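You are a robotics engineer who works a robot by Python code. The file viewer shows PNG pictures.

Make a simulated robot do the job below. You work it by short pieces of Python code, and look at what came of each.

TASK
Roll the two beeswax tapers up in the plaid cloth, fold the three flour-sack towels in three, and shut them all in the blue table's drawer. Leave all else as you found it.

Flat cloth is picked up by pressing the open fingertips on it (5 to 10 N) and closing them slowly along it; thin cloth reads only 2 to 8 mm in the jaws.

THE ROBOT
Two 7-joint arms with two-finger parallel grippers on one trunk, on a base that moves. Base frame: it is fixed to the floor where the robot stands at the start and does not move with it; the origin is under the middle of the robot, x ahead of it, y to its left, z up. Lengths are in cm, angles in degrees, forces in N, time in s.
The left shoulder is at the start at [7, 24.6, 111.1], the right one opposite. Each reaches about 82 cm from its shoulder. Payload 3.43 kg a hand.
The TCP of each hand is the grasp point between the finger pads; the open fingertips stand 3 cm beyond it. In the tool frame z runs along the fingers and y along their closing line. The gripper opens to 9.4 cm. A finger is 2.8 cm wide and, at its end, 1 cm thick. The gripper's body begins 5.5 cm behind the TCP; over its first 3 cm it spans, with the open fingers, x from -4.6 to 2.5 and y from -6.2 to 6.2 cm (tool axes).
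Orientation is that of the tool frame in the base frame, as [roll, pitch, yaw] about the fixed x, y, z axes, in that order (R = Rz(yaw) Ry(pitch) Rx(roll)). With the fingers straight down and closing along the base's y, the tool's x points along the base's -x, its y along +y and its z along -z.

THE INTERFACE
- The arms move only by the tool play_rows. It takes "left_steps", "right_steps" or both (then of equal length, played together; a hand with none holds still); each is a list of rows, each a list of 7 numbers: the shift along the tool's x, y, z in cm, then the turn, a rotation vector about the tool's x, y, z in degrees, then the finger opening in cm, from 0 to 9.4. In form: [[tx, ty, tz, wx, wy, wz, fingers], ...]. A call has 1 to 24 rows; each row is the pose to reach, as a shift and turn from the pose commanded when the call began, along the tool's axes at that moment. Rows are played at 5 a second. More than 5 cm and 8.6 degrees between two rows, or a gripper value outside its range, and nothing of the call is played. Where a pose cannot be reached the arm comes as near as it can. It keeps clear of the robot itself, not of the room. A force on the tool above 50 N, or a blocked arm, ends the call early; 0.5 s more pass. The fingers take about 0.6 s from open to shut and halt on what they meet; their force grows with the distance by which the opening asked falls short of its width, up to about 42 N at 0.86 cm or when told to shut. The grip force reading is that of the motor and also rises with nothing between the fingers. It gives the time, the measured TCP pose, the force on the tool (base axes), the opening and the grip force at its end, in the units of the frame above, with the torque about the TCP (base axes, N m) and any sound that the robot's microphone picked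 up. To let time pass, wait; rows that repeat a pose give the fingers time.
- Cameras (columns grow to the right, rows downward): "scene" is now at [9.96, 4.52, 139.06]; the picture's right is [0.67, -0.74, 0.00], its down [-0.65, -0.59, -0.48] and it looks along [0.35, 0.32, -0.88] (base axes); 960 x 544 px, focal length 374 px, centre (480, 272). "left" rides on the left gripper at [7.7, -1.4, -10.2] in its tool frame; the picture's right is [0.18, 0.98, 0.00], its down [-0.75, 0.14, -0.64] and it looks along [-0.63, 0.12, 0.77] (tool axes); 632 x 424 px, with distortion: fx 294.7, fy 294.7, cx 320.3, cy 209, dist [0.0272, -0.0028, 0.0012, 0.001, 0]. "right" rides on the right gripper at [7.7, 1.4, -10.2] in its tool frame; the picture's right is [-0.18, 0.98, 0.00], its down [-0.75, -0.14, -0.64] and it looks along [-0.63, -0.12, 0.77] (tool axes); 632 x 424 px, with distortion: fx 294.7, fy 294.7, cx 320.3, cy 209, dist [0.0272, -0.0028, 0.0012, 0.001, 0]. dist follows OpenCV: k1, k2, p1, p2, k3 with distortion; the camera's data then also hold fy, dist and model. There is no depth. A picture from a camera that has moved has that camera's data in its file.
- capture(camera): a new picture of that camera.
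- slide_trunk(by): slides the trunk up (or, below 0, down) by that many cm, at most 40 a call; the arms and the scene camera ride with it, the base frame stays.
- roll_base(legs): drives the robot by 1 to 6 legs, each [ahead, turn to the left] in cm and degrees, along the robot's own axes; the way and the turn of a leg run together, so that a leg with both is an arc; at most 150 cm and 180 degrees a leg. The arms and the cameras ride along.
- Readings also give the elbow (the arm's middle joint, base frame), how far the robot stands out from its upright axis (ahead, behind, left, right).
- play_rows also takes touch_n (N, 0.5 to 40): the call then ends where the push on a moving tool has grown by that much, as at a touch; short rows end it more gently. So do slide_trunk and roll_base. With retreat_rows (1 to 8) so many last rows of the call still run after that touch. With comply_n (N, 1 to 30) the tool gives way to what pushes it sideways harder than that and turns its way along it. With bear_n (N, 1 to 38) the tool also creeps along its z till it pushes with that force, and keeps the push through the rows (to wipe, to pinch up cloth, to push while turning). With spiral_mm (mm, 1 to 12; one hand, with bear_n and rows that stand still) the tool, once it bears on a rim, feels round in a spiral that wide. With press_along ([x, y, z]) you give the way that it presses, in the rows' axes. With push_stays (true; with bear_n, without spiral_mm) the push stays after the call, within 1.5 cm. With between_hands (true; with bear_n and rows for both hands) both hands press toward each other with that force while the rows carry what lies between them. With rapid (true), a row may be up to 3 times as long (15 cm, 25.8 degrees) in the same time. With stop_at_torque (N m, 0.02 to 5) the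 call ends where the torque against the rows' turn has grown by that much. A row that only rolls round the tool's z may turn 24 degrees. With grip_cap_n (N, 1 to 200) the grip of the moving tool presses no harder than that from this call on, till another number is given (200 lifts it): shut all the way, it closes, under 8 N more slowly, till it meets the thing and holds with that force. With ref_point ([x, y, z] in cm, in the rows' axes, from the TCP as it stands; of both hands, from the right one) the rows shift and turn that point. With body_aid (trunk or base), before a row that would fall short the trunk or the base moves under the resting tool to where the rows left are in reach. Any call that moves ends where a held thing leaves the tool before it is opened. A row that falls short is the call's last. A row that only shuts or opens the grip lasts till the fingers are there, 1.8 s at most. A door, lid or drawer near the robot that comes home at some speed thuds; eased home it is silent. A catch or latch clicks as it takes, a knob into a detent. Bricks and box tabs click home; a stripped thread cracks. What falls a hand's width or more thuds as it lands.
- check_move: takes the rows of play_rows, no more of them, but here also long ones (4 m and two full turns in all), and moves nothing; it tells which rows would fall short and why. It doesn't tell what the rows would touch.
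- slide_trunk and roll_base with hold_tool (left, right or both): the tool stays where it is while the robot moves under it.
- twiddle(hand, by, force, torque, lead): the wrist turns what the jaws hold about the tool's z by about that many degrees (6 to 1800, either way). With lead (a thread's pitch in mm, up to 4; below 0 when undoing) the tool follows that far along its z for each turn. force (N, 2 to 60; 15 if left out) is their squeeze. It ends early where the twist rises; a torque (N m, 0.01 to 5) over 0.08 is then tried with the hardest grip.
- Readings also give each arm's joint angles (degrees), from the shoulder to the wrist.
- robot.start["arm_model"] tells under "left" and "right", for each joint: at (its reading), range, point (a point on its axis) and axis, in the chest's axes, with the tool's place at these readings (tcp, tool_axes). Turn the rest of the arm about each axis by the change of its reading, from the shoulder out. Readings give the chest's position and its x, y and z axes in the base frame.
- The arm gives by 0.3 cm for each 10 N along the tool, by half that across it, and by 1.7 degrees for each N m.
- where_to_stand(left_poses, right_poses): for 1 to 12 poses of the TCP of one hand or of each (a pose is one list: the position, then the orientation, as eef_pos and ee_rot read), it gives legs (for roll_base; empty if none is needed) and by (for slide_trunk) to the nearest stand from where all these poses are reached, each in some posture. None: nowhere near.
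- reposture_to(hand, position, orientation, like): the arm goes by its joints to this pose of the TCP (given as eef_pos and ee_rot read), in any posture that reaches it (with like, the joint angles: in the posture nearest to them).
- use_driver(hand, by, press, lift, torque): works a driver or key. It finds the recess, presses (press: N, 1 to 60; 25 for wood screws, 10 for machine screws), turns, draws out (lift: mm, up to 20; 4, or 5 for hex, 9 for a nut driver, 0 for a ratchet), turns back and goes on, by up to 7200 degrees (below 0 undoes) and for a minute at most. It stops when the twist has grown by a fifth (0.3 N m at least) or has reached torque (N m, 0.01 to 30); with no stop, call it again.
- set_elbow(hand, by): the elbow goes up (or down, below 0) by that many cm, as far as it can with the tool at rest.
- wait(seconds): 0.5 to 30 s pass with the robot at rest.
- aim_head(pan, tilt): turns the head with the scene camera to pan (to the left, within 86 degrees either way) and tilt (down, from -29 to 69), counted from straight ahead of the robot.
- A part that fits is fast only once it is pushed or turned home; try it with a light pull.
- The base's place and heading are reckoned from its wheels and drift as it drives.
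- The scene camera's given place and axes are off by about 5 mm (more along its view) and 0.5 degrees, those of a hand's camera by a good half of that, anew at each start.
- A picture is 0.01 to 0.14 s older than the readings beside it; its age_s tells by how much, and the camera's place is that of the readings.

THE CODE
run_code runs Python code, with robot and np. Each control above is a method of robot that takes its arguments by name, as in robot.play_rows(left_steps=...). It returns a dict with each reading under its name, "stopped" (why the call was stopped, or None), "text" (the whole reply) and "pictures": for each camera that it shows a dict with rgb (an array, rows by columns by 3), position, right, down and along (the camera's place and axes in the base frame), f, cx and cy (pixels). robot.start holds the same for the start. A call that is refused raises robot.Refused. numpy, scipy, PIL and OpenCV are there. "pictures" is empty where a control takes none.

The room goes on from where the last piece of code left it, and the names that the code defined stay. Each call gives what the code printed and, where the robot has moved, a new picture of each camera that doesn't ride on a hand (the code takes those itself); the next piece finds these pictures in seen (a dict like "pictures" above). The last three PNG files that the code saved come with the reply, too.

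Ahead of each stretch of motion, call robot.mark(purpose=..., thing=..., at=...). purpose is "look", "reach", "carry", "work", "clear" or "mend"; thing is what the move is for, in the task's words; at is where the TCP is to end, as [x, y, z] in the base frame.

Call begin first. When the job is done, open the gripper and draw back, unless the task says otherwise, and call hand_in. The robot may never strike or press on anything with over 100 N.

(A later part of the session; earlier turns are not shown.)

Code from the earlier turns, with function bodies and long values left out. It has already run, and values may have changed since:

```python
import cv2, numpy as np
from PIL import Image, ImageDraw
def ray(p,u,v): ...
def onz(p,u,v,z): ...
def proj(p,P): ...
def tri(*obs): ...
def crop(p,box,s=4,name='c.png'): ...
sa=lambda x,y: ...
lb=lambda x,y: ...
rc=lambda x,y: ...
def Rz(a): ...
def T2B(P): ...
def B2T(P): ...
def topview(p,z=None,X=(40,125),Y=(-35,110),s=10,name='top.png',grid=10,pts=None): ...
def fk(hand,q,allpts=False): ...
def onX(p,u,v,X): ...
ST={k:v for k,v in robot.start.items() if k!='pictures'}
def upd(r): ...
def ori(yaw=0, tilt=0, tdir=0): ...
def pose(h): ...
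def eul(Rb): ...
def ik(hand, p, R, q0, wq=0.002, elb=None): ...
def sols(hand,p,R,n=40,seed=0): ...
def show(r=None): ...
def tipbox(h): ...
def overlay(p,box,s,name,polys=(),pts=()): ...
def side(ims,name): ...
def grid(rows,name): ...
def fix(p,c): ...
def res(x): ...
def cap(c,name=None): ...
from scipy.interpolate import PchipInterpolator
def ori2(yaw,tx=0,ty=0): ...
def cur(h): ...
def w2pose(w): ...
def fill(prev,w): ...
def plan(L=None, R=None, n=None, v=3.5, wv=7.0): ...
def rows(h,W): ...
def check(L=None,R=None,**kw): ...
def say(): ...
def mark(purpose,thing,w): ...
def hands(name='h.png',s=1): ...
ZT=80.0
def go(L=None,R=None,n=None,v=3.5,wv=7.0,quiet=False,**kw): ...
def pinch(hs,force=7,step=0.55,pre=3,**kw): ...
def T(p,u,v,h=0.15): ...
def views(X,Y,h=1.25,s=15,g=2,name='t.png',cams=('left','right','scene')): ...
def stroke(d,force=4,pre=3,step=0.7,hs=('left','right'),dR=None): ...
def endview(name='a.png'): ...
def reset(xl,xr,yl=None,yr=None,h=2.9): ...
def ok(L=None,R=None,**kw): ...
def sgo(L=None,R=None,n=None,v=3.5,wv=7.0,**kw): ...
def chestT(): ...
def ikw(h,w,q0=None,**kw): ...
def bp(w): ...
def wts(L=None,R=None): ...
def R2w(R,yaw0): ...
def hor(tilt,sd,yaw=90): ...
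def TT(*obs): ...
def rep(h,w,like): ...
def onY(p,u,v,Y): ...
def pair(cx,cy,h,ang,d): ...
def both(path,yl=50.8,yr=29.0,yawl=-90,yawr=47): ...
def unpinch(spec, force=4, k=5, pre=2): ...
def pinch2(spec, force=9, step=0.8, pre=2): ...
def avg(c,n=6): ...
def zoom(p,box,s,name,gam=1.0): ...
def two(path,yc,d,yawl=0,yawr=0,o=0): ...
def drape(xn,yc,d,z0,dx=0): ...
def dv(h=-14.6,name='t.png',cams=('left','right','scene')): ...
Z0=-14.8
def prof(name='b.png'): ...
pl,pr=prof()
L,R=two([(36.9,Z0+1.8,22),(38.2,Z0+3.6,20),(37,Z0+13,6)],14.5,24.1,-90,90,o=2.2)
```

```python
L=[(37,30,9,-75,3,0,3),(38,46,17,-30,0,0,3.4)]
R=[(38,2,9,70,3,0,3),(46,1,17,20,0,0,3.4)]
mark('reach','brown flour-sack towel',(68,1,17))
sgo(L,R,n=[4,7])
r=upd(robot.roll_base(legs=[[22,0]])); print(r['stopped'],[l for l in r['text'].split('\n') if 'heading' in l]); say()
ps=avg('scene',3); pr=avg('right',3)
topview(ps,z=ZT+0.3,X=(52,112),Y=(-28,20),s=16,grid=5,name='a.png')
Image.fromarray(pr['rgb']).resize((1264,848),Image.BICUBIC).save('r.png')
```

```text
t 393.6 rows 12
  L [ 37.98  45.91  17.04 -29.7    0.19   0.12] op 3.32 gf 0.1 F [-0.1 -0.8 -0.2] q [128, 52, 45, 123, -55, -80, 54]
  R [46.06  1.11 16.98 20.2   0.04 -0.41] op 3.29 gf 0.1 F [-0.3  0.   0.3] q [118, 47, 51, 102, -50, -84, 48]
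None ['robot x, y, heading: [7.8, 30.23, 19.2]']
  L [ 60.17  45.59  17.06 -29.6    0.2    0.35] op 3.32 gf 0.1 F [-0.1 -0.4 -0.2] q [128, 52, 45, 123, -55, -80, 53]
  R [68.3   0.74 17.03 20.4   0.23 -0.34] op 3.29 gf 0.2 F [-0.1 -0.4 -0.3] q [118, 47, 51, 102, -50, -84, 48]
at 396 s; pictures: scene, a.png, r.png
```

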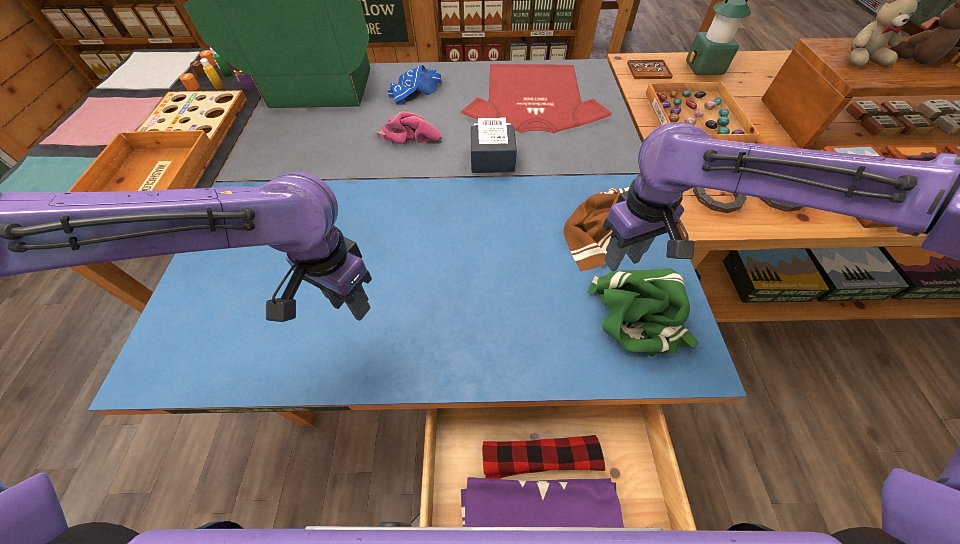

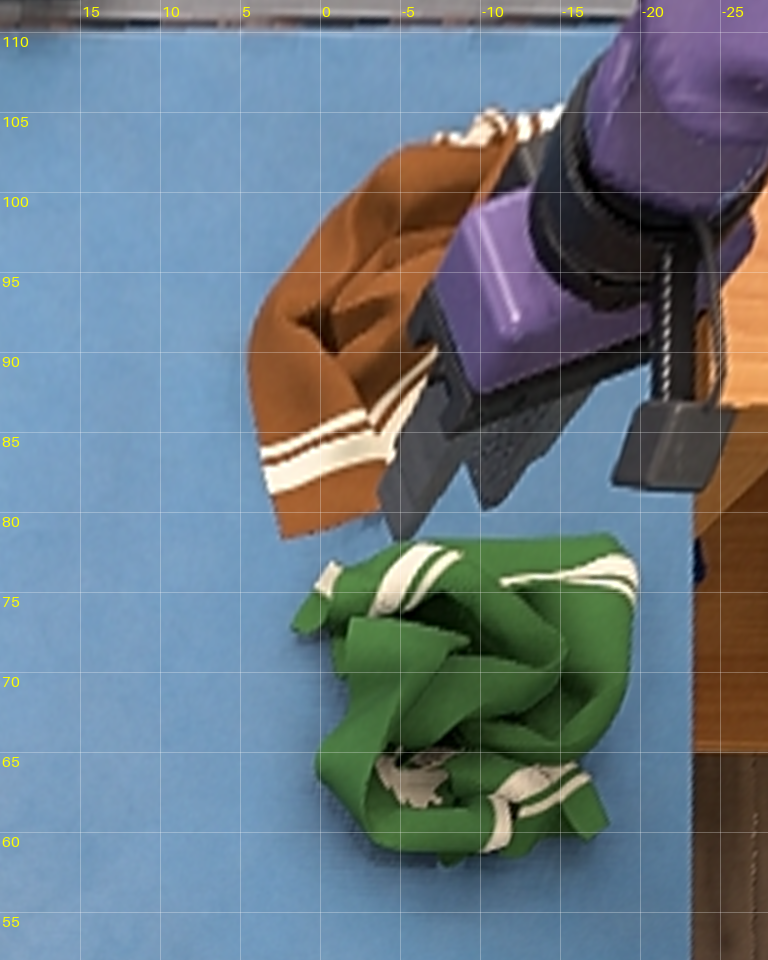

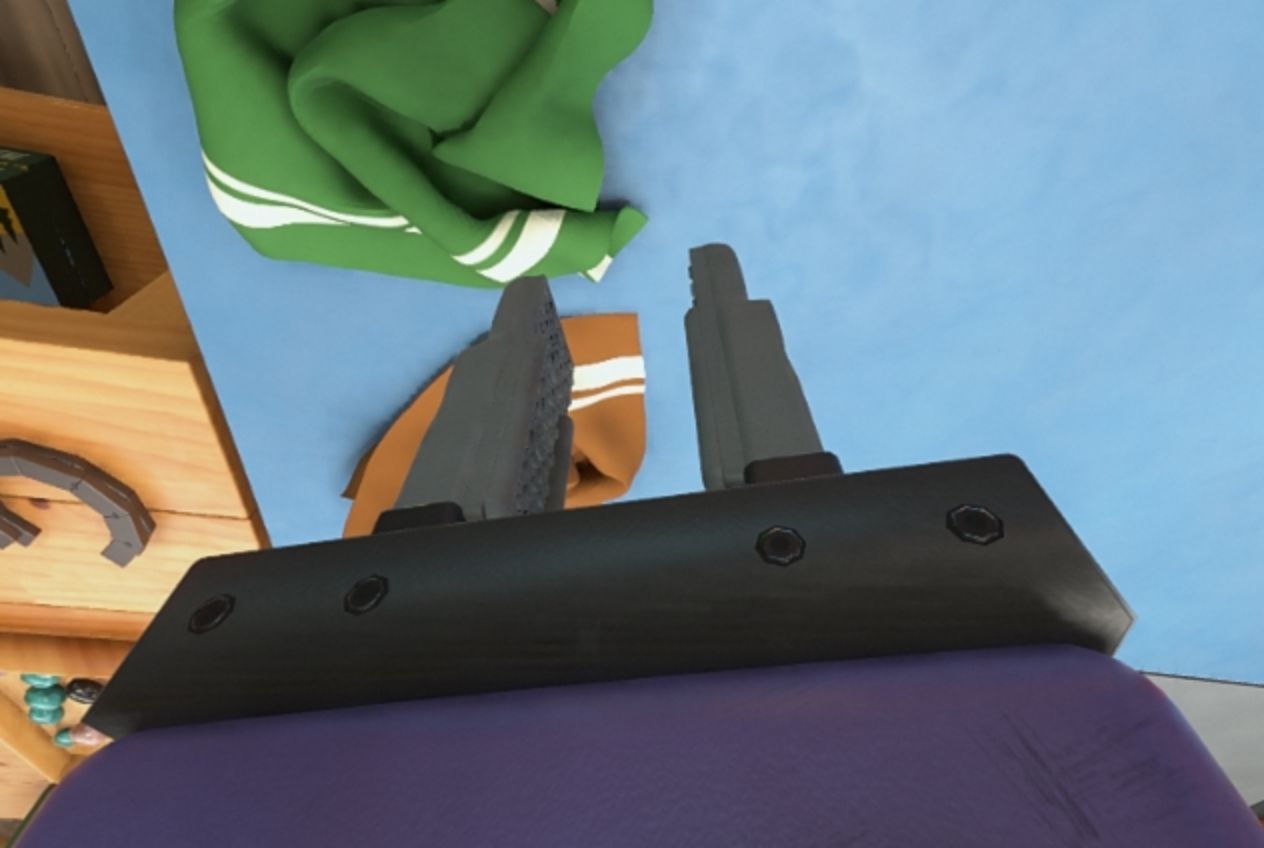

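```python
print(T(pr,319,156.5,0.15),T(pr,282,158,0.15),T(pr,322,192,0.15))
def trailer(path,pts,c,Lt=19):
    t=np.r_[0,np.cumsum(np.linalg.norm(np.diff(path,axis=0),axis=1))]; P=PchipInterpolator(t,path)(np.linspace(0,t[-1],120))
    u=(c-P[0])/np.linalg.norm(c-P[0]); a0=np.arctan2(u[1],u[0]); q=P[0]+u*Lt; out=[]
    for p in P:
        u=(q-p)/np.linalg.norm(q-p); q=p+u*Lt; a=np.arctan2(u[1],u[0])-a0
        Rm=np.array([[np.cos(a),-np.sin(a)],[np.sin(a),np.cos(a)]]); out.append(p+(pts-P[0])@Rm.T)
    return np.array(out),np.degrees(a)
pts=np.array([[80.2,-3.6],[87,-13],[95,-19],[104.5,-21]])
for path in ([[81,0],[81,18],[74,34],[66,44]],[[81,0],[80,16],[72,32],[63,42]]):
    o,a=trailer(np.array(path,float),pts,np.array([94,-7.]))
    print(a); print(o[::17].round(0).reshape(-1,8))
R=[(77,0.2,6,17,0,0,4.2),(80.8,-0.2,2.2,17,0,0,4.2),(80.85,-0.2,0.4,17,0,0,4.2)]
mark('reach','brown flour-sack towel',(80.85,-0.2,0.4))
sgo(None,R,n=[5,3,2])
pinch(['right'],force=9,step=0.75,pre=2)
cap('right','r.png');
```

```text
[77.99  2.11  0.15] [78.95 -2.12  0.15] [83.01  3.35  0.15]
-29.221632019721472
[[ 80.  -4.  87. -13.  95. -19. 104. -21.]
 [ 79.   4.  83.  -7.  89. -15.  97. -20.]
 [ 79.  11.  80.  -0.  84.  -9.  91. -16.]
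 [ 78.  18.  77.   7.  80.  -3.  86. -10.]
 [ 75.  25.  75.  13.  77.   3.  84.  -4.]
 [ 72.  31.  72.  19.  75.  10.  81.   2.]
 [ 68.  36.  69.  25.  72.  15.  79.   8.]
 [ 64.  41.  65.  30.  69.  21.  76.  14.]]
-25.54466476031113
[[ 80.  -4.  87. -13.  95. -19. 104. -21.]
 [ 79.   4.  83.  -7.  89. -15.  97. -20.]
 [ 78.  11.  80.  -1.  84. -10.  91. -16.]
 [ 76.  17.  77.   6.  80.  -4.  87. -11.]
 [ 73.  24.  74.  12.  77.   3.  84.  -4.]
 [ 69.  29.  70.  18.  74.   8.  81.   2.]
 [ 65.  34.  67.  23.  71.  14.  78.   7.]
 [ 61.  39.  63.  28.  67.  19.  75.  13.]]
 t 398.3 rows 10
  L [ 60.25  45.59  17.01 -29.6    0.15   0.26] op 3.32 gf 0.1 F [-0.3 -0.4  0. ] q [128, 52, 45, 123, -55, -80, 53]
  R [80.9  -0.2   0.31 17.1  -0.16 -0.15] op 4.19 gf 0.1 F [0.4 0.4 0.6] q [86, 21, 55, 47, -46, -73, 23]
pinch None  {} t 400.6
  L [ 60.17  45.62  17.04 -29.6    0.15   0.26] op 3.32 gf 0.0 F [ 0.2 -0.2  0.2] q [128, 52, 45, 123, -55, -80, 53]
  R [80.94 -0.15  0.15 17.1   0.18 -0.26] op 0.78 gf 26.7 F [ 0.8 -0.3  9. ] q [86, 20, 55, 46, -46, -72, 23]
at 401 s; pictures: scene, r.png
```

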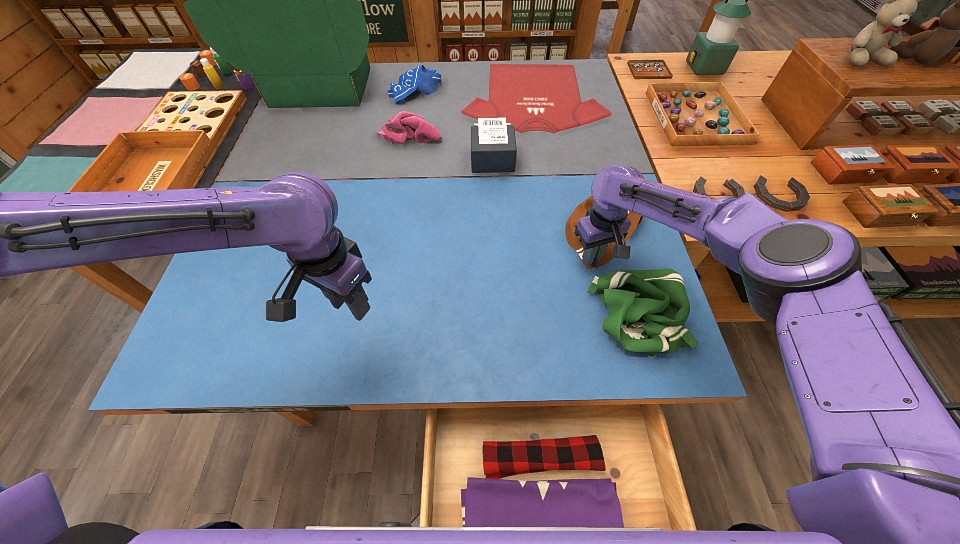

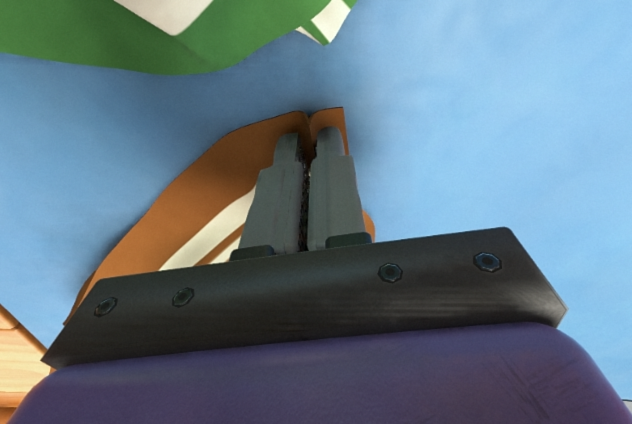

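```python
R=[(82,3,1.5,17,6,0,0),(83,18,2,12,14,0,0),(75,33,2,0,12,4,0),(65,43,0.7,-8,2,2,0)]
L=[(60,48,16.5,-25,0,0,3.6),(60,54,15,-15,0,0,4.2),(60,61,13,-8,0,0,4.2),(61,63,11,-5,0,0,4.2)]
print(ok(L,R))
mark('carry','brown flour-sack towel',(65,43,0.7))
sgo(L[:1],R[:1],n=[3])
if ST['right_opening']>0.1:
    sgo(L[1:],R[1:],n=[7,7,7])
topview(avg('scene',3),z=ZT+0.3,X=(52,102),Y=(-5,60),s=16,grid=5,name='a.png')
```

```text
CHECK: right hand would fall short: row 15 (row 15: the arm would meet the robot's body; short by 2.4 cm and 3.0 degrees; no clear posture reaches the last pose from here; it does with the base 20.0 cm ahead and 0.0 to the left; it does with the tool turned by [15.0, 3.0, 0.0] degrees about the base axes; with body_aid the robot looks for a place from which the rows are in reach)
False
 t 401.8 rows 3
  L [ 60.08  47.93  16.48 -25.2    0.22   0.23] op 3.63 gf 0.0 F [-0.3 -1.  -0.2] q [130, 56, 42, 124, -56, -80, 55]
  R [81.97  2.93  0.99 17.04  5.83  0.43] op 0.71 gf 24.4 F [-0.5 -0.1 -0.1] q [89, 21, 52, 54, -52, -64, 28]
CHECK: right hand would fall short: row 21 (row 21: the arm would meet the robot's body; short by 0.8 cm and 1.0 degrees; no clear posture reaches the last pose from here; it does with the base 20.0 cm ahead and 0.0 to the left; it does with the tool turned by [15.0, 3.0, 0.0] degrees about the base axes; with body_aid the robot looks for a place from which the rows are in reach)
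Traceback (most recent call last):
  File "code122", line 7, in <module>
    sgo(L[1:],R[1:],n=[7,7,7])
    ~~~^^^^^^^^^^^^^^^^^^^^^^^
  File "code37", line 10, in sgo
    if not ok(L,R,n=n,v=v,wv=wv): raise RuntimeError('not in reach')
                                  ^^^^^^^^^^^^^^^^^^^^^^^^^^^^^^^^^^
RuntimeError: not in reach
at 402 s; pictures: scene
```

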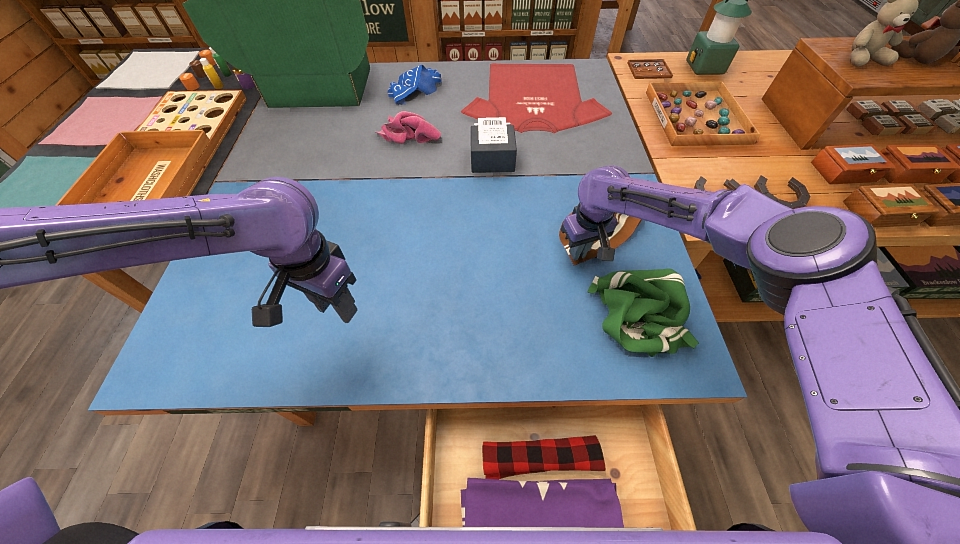

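```python
R=[(83,18,2,12,14,0,0),(75,32,2,2,12,6,0),(65.5,41.5,0.9,-5,3,8,0)]
L=[(60,54,15,-15,0,0,4.2),(60,61,13,-8,0,0,4.2),(61,63,11,-5,0,0,4.2)]
sgo(L,R,n=[7,7,7])
topview(avg('scene',3),z=ZT+0.3,X=(52,102),Y=(-5,60),s=16,grid=5,name='a.png'); hands()
```

```text
t 406.6 rows 21
  L [60.93 63.07 10.96 -4.7  -0.42 -0.17] op 4.22 gf 0.0 F [ 0.1 -0.6  0.2] q [134, 77, 29, 114, -65, -83, 52]
  R [65.64 41.62  0.87 -4.94  3.    7.97] op 0.71 gf 24.8 F [ 0.7 -0.1  0.5] q [88, -20, 53, 55, -52, -60, 89]
at 407 s; pictures: scene, a.png, h.png
```

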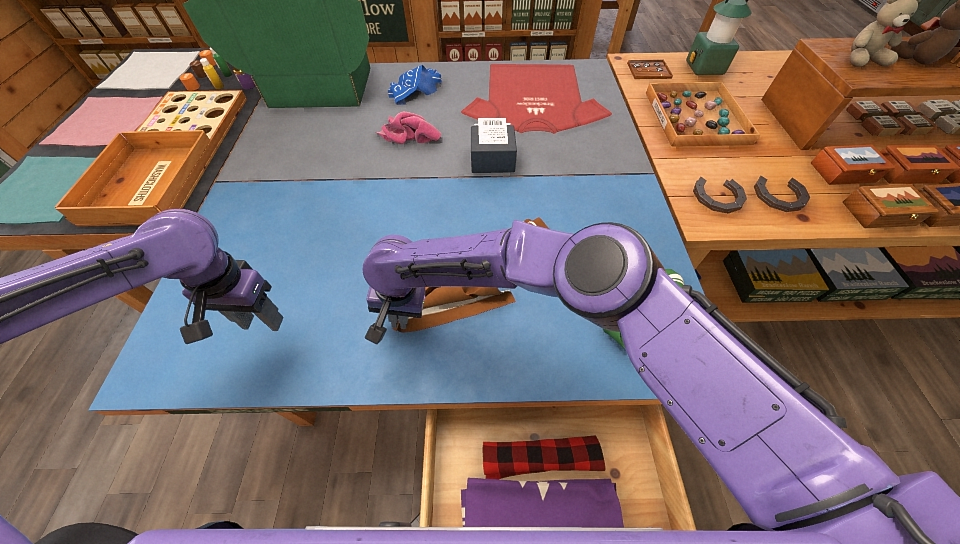

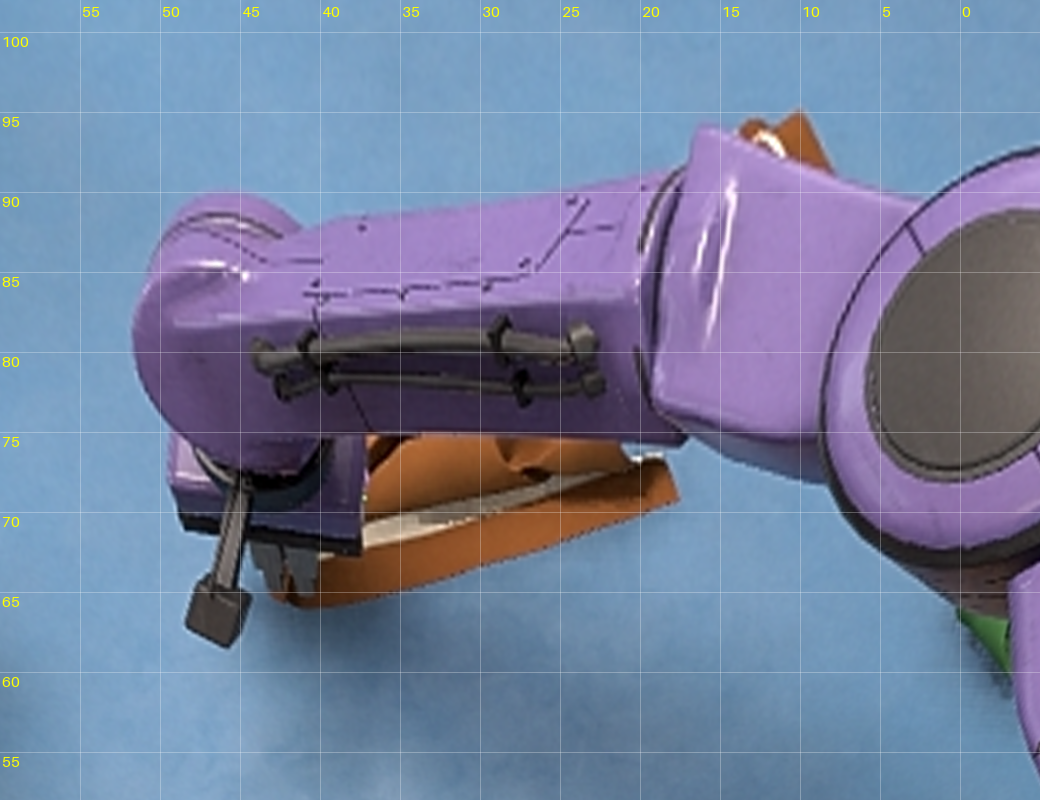

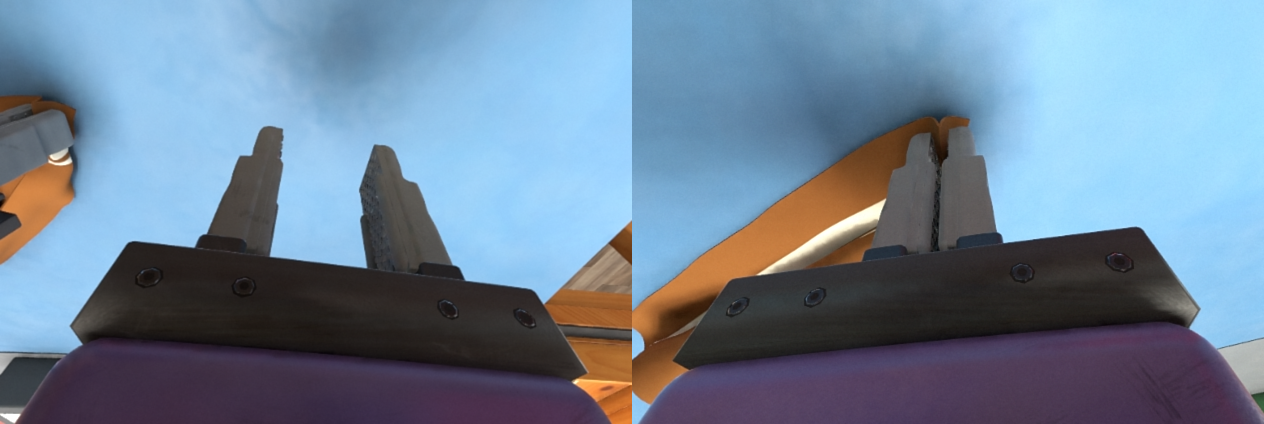

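```python
mark('reach','brown flour-sack towel',(71,20.5,6))
sgo(None,[(65.5,41.5,0.5,-3,2,4,0)],n=[1],quiet=True)
unpinch({'right':(-0.2,1.6,4.2)},force=4,pre=1)
R=[(66,41,5,0,1,3,4.2),(69,28,8,10,0,0,4.2),(70.5,20,7,16,0,0,4.2)]
L=[(61,62,11,-3,0,0,4.2),(63,52,9,4,0,0,4.2),(64,43.5,7,10,0,0,4.2)]
sgo(L,R,n=[3,5,4])
views((58,88),(8,52),h=0.2,s=13,g=2); hands()
```

```text
unpinch None  t 409.2
  L [60.92 63.06 10.95 -4.7  -0.32 -0.17] op 4.22 gf 0.0 F [-0.1 -0.4 -0.4] q [134, 77, 29, 114, -65, -83, 52]
  R [65.29 42.98  0.37 -3.25  1.8   3.5 ] op 4.22 gf 0.4 F [-0.3 -1.2  3. ] q [78, -24, 65, 42, -61, -76, 90]
 t 412.2 rows 12
  L [63.98 43.36  6.98 10.    0.2   0.03] op 4.22 gf 0.1 F [ 0.1 -0.7  0.2] q [114, 38, 42, 109, -64, -62, 88]
  R [70.46 20.02  6.68 15.9   0.26  0.18] op 4.22 gf 0.1 F [-0.2  0.2  0.6] q [90, 18, 70, 81, -63, -82, 69]
at 412 s; pictures: scene, t.png, h.png
```

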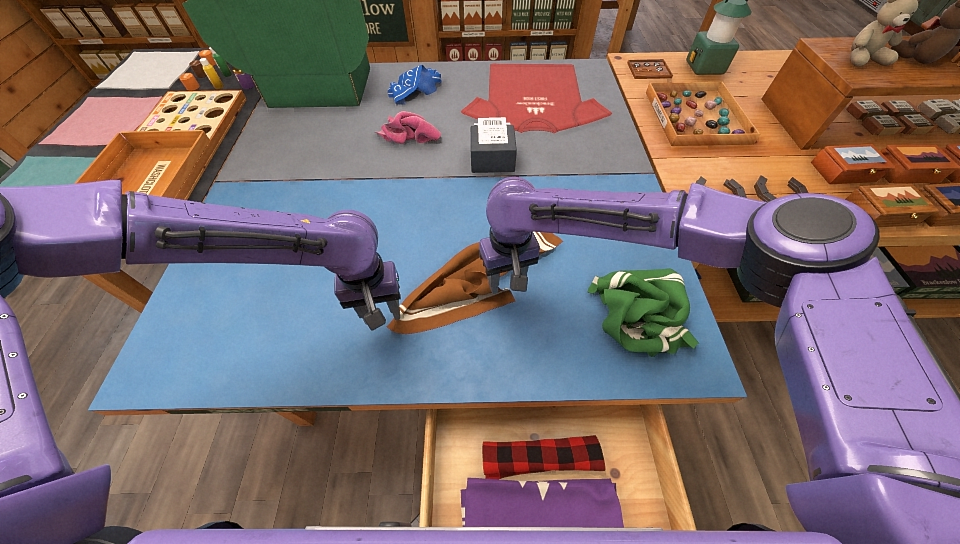

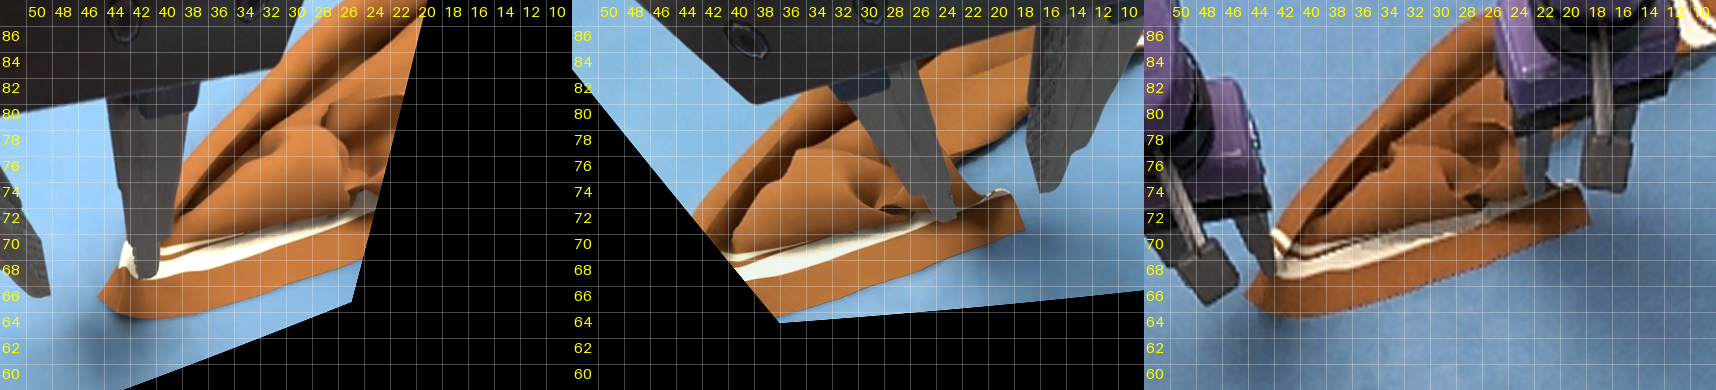

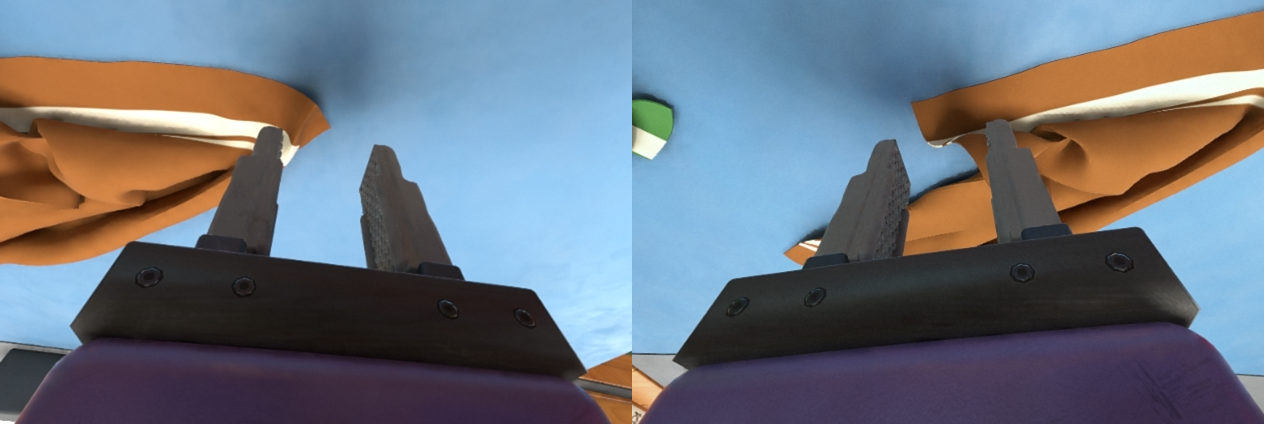

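```python
L=[(65.2,41.6,2.2,5,0,0,4.2),(65.2,41.5,0.4,5,0,0,4.2)]
R=[(70.3,20.4,2.2,19,0,0,4.2),(70.3,20.4,0.4,19,0,0,4.2)]
mark('reach','brown flour-sack towel',(67.7,31,0.4))
sgo(L,R,n=[3,2])
pinch2({'left':(0.2,-1.7),'right':(-0.55,1.6)},force=9,step=0.75)
hands()
```

```text
t 413.7 rows 5
  L [65.2  41.57  0.46  5.1  -0.31  0.07] op 4.22 gf 0.1 F [ 0.1 -0.6  0.3] q [103, 31, 43, 100, -68, -57, 83]
  R [70.28 20.46  0.49 19.2  -0.25  0.12] op 4.22 gf 0.0 F [-0.2  0.5  0.3] q [83, 14, 68, 74, -68, -77, 62]
pinch2 None  t 416.0
  L [65.32 39.83  0.19  4.7  -0.    0.  ] op 0.25 gf 41.9 F [0.4 2.  8.5] q [102, 28, 43, 98, -68, -56, 84]
  R [69.77 21.99  0.24 19.1   0.28  0.1 ] op 0.81 gf 5.8 F [ 0.4 -3.  10.1] q [83, 12, 67, 73, -68, -76, 64]
at 416 s; pictures: scene, h.png
```

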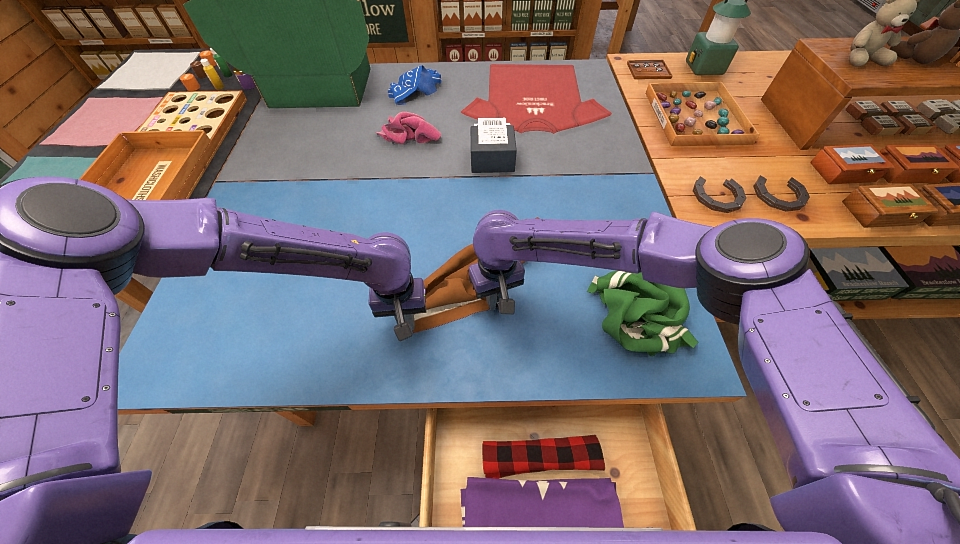

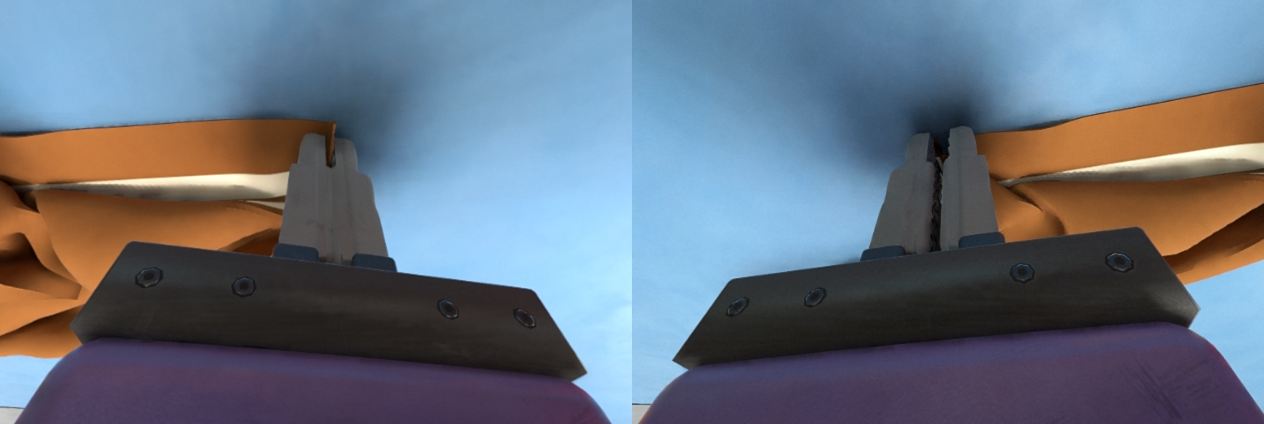

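```python
def reshut(h):
    upd(robot.play_rows(**{h+'_steps':[[0,0,0,0,0,0,1.2],[0,0,0,0,0,0,0],[0,0,0,0,0,0,0]]})); say()
reshut('right')
if ST['right_opening']>0.12 and ST['right_gripper_force']>15:
    mark('carry','brown flour-sack towel',(55,26,45))
    L=[(65.5,39.5,8,4,2,0,0),(62,37.5,27,2,7,0,0),(55,36,45,0,12,0,0)]
    R=[(69,21.5,8,15,2,0,0),(63.5,18.5,27,5,7,0,0),(55,16,45,0,12,0,0)]
    sgo(L,R,n=[4,6,6])
    hands()
```

```text
L [65.32 39.85  0.19  4.7   0.01 -0.1 ] op 0.25 gf 42.3 F [-0.4  0.7  8.5] q [102, 28, 43, 98, -68, -56, 84]
  R [69.8  21.97  0.34 19.2   0.54 -0.02] op 0.37 gf 41.7 F [-1.3  0.   1.7] q [84, 12, 67, 74, -68, -76, 64]
 t 421.9 rows 16
  L [55.07 35.91 44.73  0.16 12.   -0.36] op 0.25 gf 42.2 F [ 0.3 -4.3  0. ] q [156, 40, 68, 116, -14, -106, 102]
  R [55.32 16.03 44.68  0.32 11.5   0.26] op 0.37 gf 41.8 F [-0.3  4.   0. ] q [145, 37, 78, 112, -16, -112, 107]
at 422 s; pictures: scene, h.png
```

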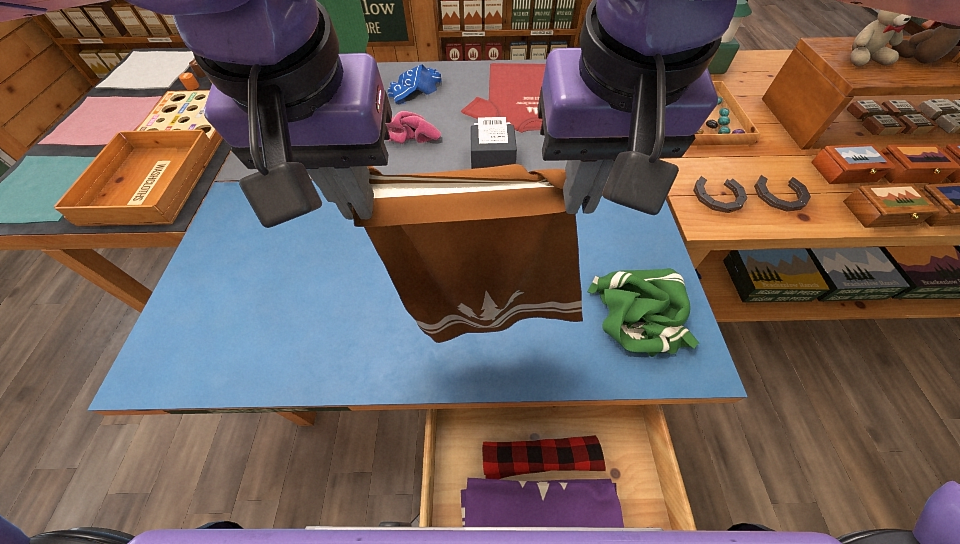

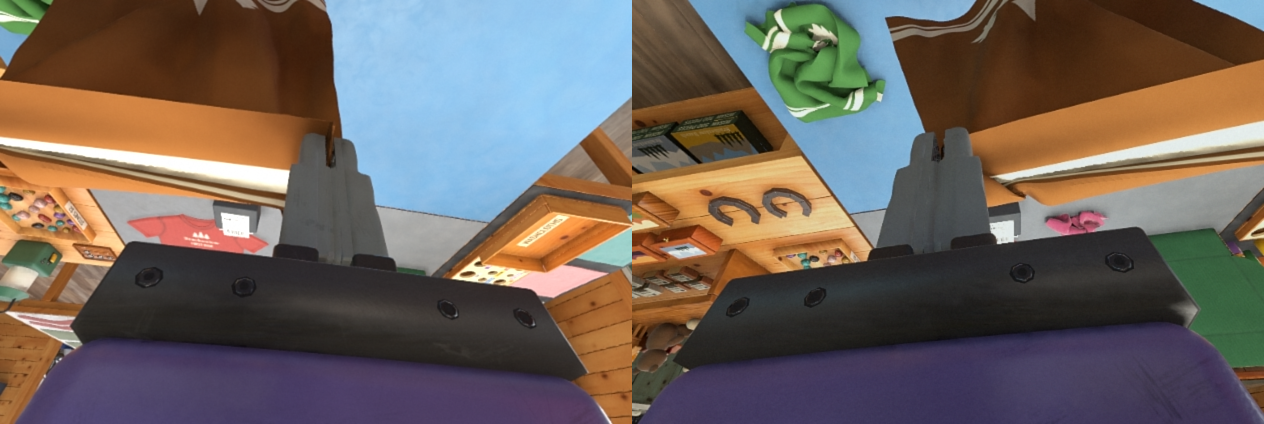

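```python
L,R=two([(70,46,26),(86,42,38),(85,35,36),(76,27,27),(64,16,15),(55,6,6),(52.3,0.8,0)],26,19.5,0,0)
print(ok(L,R))
mark('carry','brown flour-sack towel',(52.3,26,0.8))
sgo(L[:4],R[:4],n=[5,6,3,4])
hands()
```

```text
True
 t 429.5 rows 18
  L [76.03 35.86 27.06  0.   27.    0.  ] op 0.25 gf 41.9 F [ 0.4 -3.7  0.4] q [124, 32, 60, 103, -69, -74, 91]
  R [76.02 16.08 26.95 -0.38 27.   -0.08] op 0.37 gf 41.7 F [ 0.   3.8 -0.1] q [114, 31, 71, 100, -72, -83, 94]
at 430 s; pictures: scene, h.png
```

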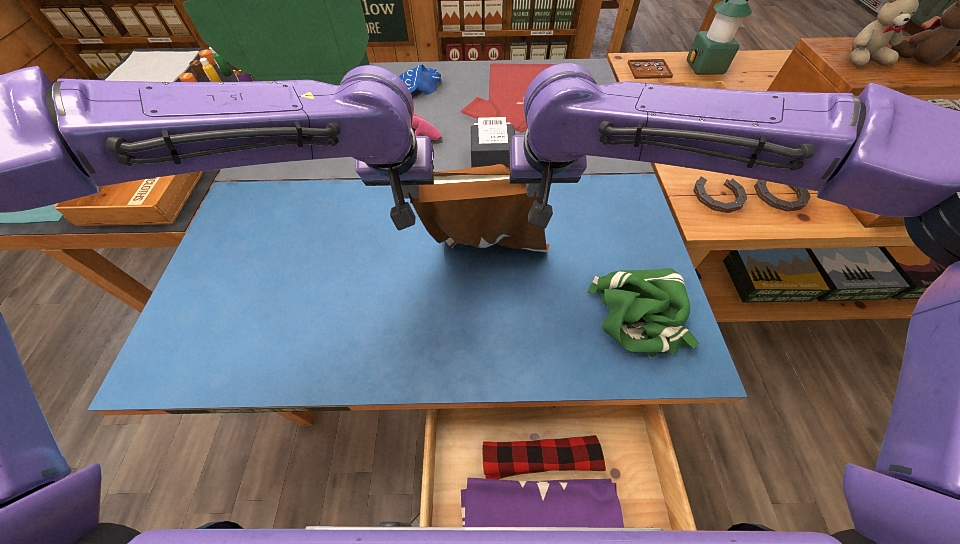

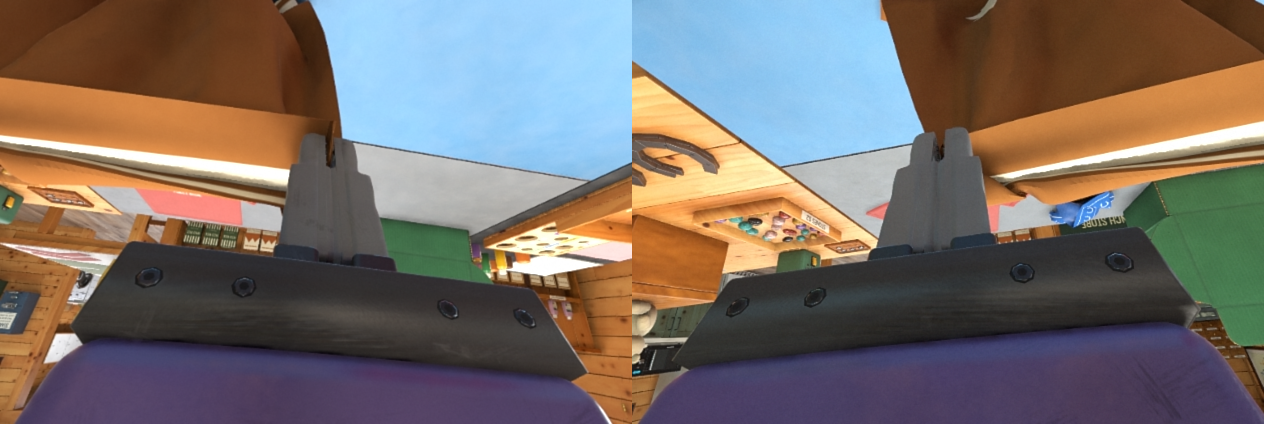

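```python
L,R=two([(64,16,15),(55,6,6),(52.5,0.8,0)],26,19.3,0,0)
sgo(L,R,n=[5,5,4])
hands()
```

```text
t 434.1 rows 14
  L [52.43 35.89  0.69  0.2  -0.    0.4 ] op 0.25 gf 42.2 F [ 0.1 -1.3 -0.5] q [101, 29, 45, 122, -87, -61, 111]
  R [52.5  16.3   0.78  0.2  -0.1   0.2 ] op 0.37 gf 42.2 F [0.1 1.8 1.7] q [92, 30, 55, 119, -87, -70, 110]
at 434 s; pictures: scene, h.png
```

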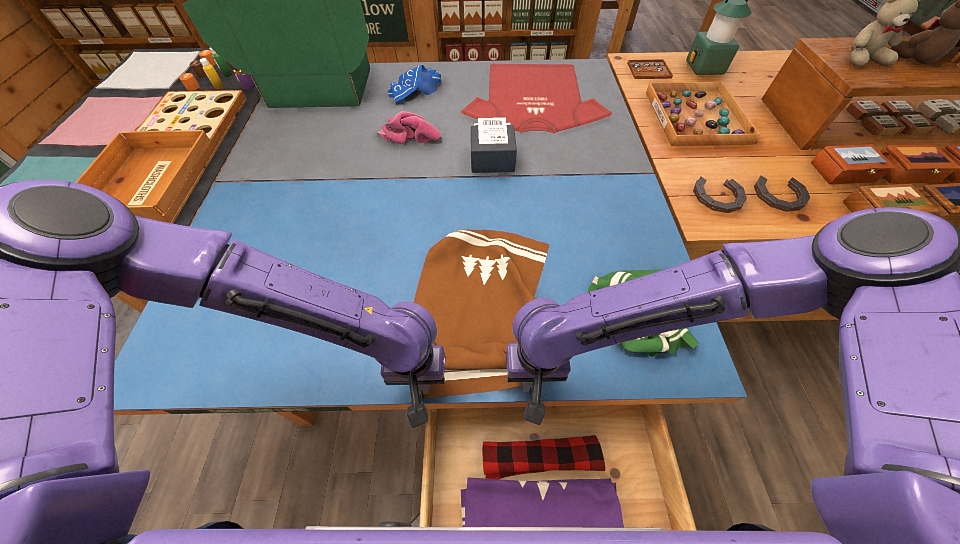

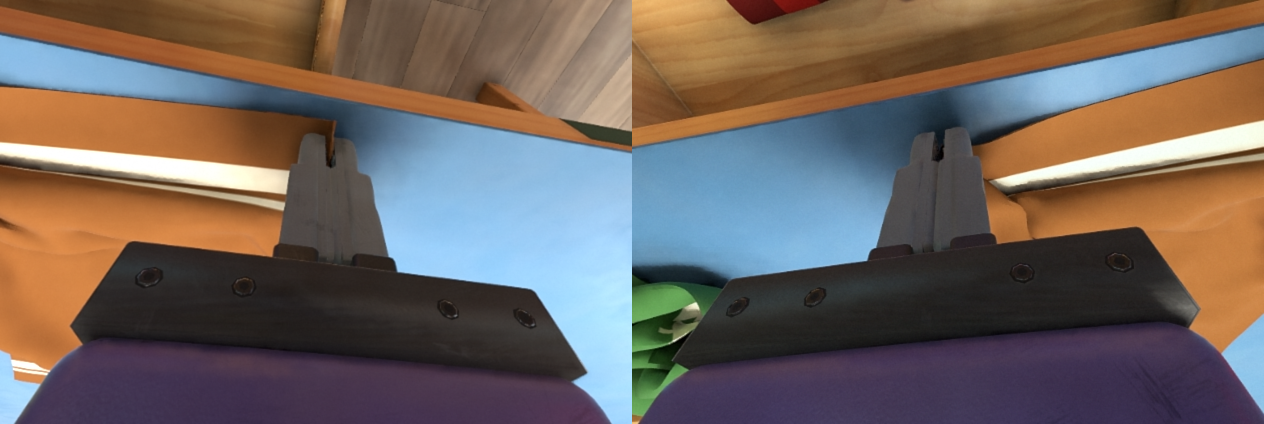

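```python
mark('clear','brown flour-sack towel',(60,26,12))
unpinch({'left':(0,2.2,4.6),'right':(0,-2.2,4.6)},force=4)
L=[(53,39,4,-4,0,0,4.3),(63,46,14,-50,0,0,4.3)]
R=[(53,13,4,4,0,0,4.3),(63,6,14,50,0,0,4.3)]
sgo(L,R,n=[2,7])
topview(avg('scene',4),z=ZT+0.15,X=(46,100),Y=(0,50),s=18,grid=5,name='a.png'); hands()
```

```text
unpinch None  t 436.0
  L [52.43 38.04  0.19  0.3  -0.    0.1 ] op 4.59 gf 1.2 F [ 0.2 -2.9  6. ] q [102, 33, 42, 123, -90, -59, 109]
  R [52.42 14.06  0.52 -0.2  -0.1  -0.1 ] op 4.62 gf 0.0 F [0.3 1.2 0.1] q [93, 34, 53, 121, -88, -69, 109]
 t 438.8 rows 11
  L [ 63.05  45.95  13.85 -50.5    0.01   0.14] op 4.31 gf 0.2 F [-0.  -0.6 -0.7] q [117, 51, 50, 116, -59, -80, 30]
  R [63.06  5.98 13.99 50.4  -0.15  0.13] op 4.31 gf 0.1 F [0.3 0.1 1. ] q [106, 50, 64, 113, -60, -87, 34]
at 439 s; pictures: scene, a.png, h.png
```

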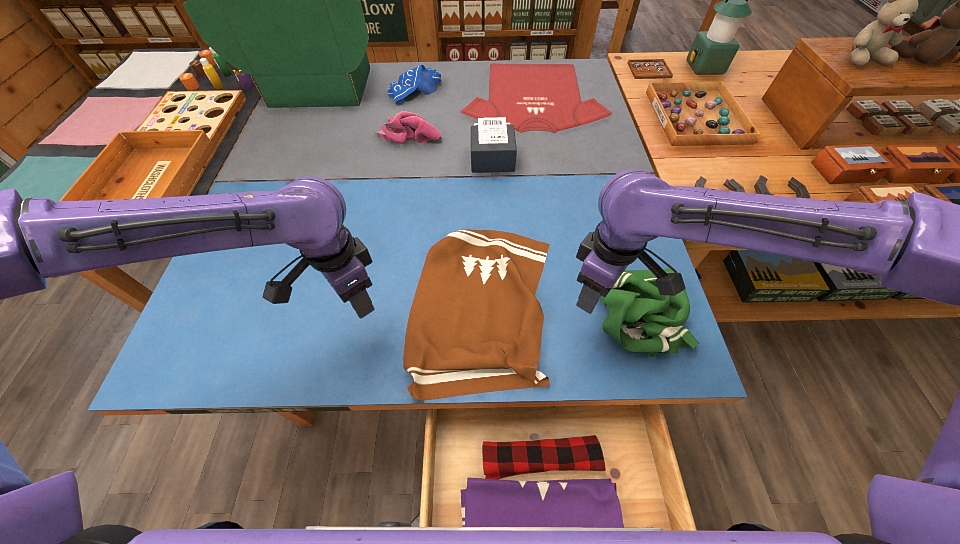

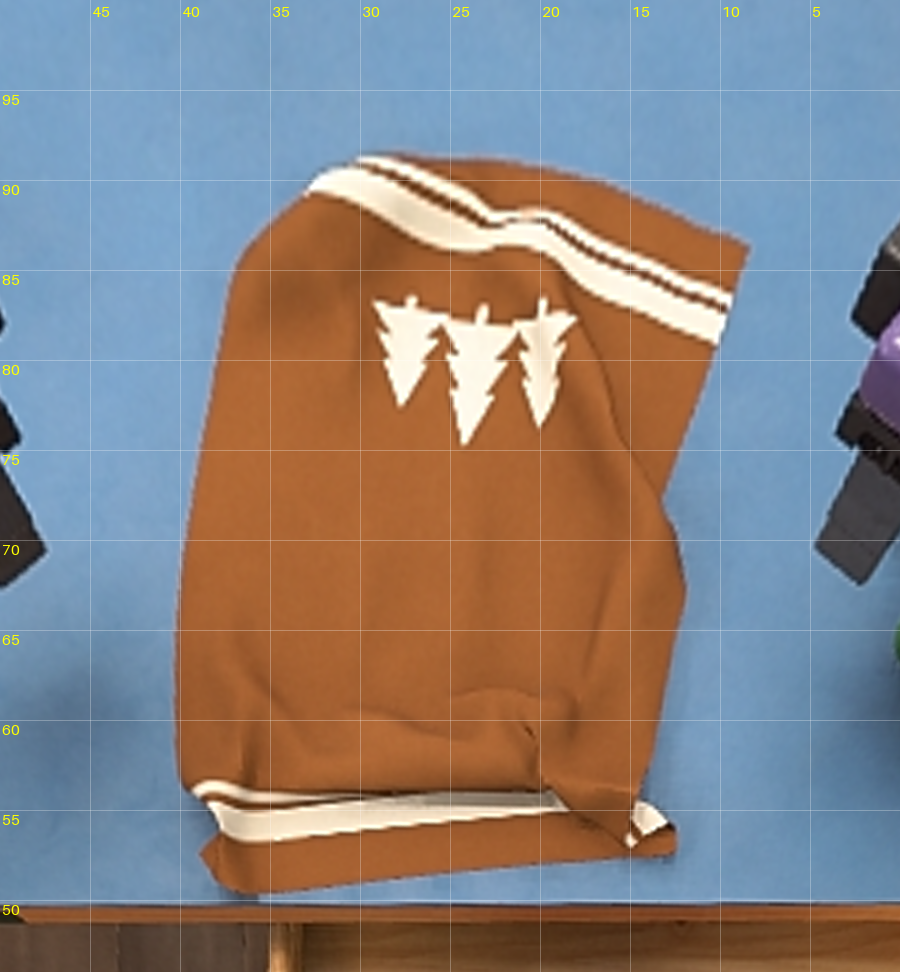

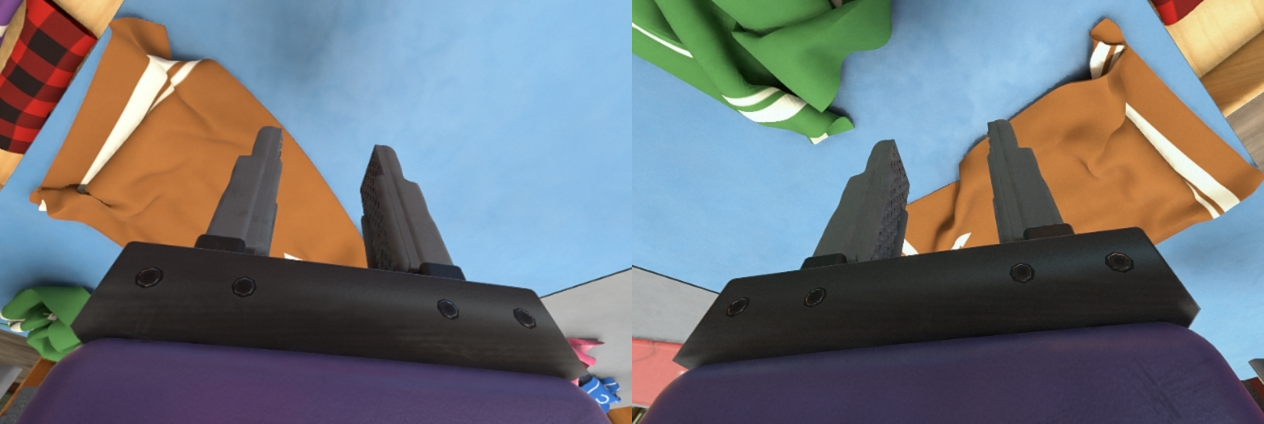

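```python
mark('reach','brown flour-sack towel',(76.5,25,7))
L=[(79.5,37.5,7,-101,0,0,4.3)]
R=[(72.5,14.5,7,75,0,0,4.3)]
sgo(L,R,n=[8])
pl=avg('left',3); pr=avg('right',3)
Image.fromarray(pl['rgb'][:260]).resize((1580,650),Image.BICUBIC).save('a.png')
Image.fromarray(pr['rgb'][:260]).resize((1580,650),Image.BICUBIC).save('b.png')
topview(pr,z=ZT+0.2,X=(52,90),Y=(4,24),s=24,grid=2,name='c.png');
```

```text
t 440.9 rows 8
  L [  79.47   37.61    6.97 -100.9    -0.14    0.33] op 4.31 gf 0.1 F [-0.5 -1.3 -0.2] q [90, 18, 67, 60, -54, -84, -36]
  R [72.53 14.5   6.99 74.8  -0.22 -0.04] op 4.31 gf 0.0 F [ 0.2 -0.1  0.9] q [90, 24, 70, 80, -62, -84, 3]
at 441 s; pictures: scene, a.png, b.png, c.png
```

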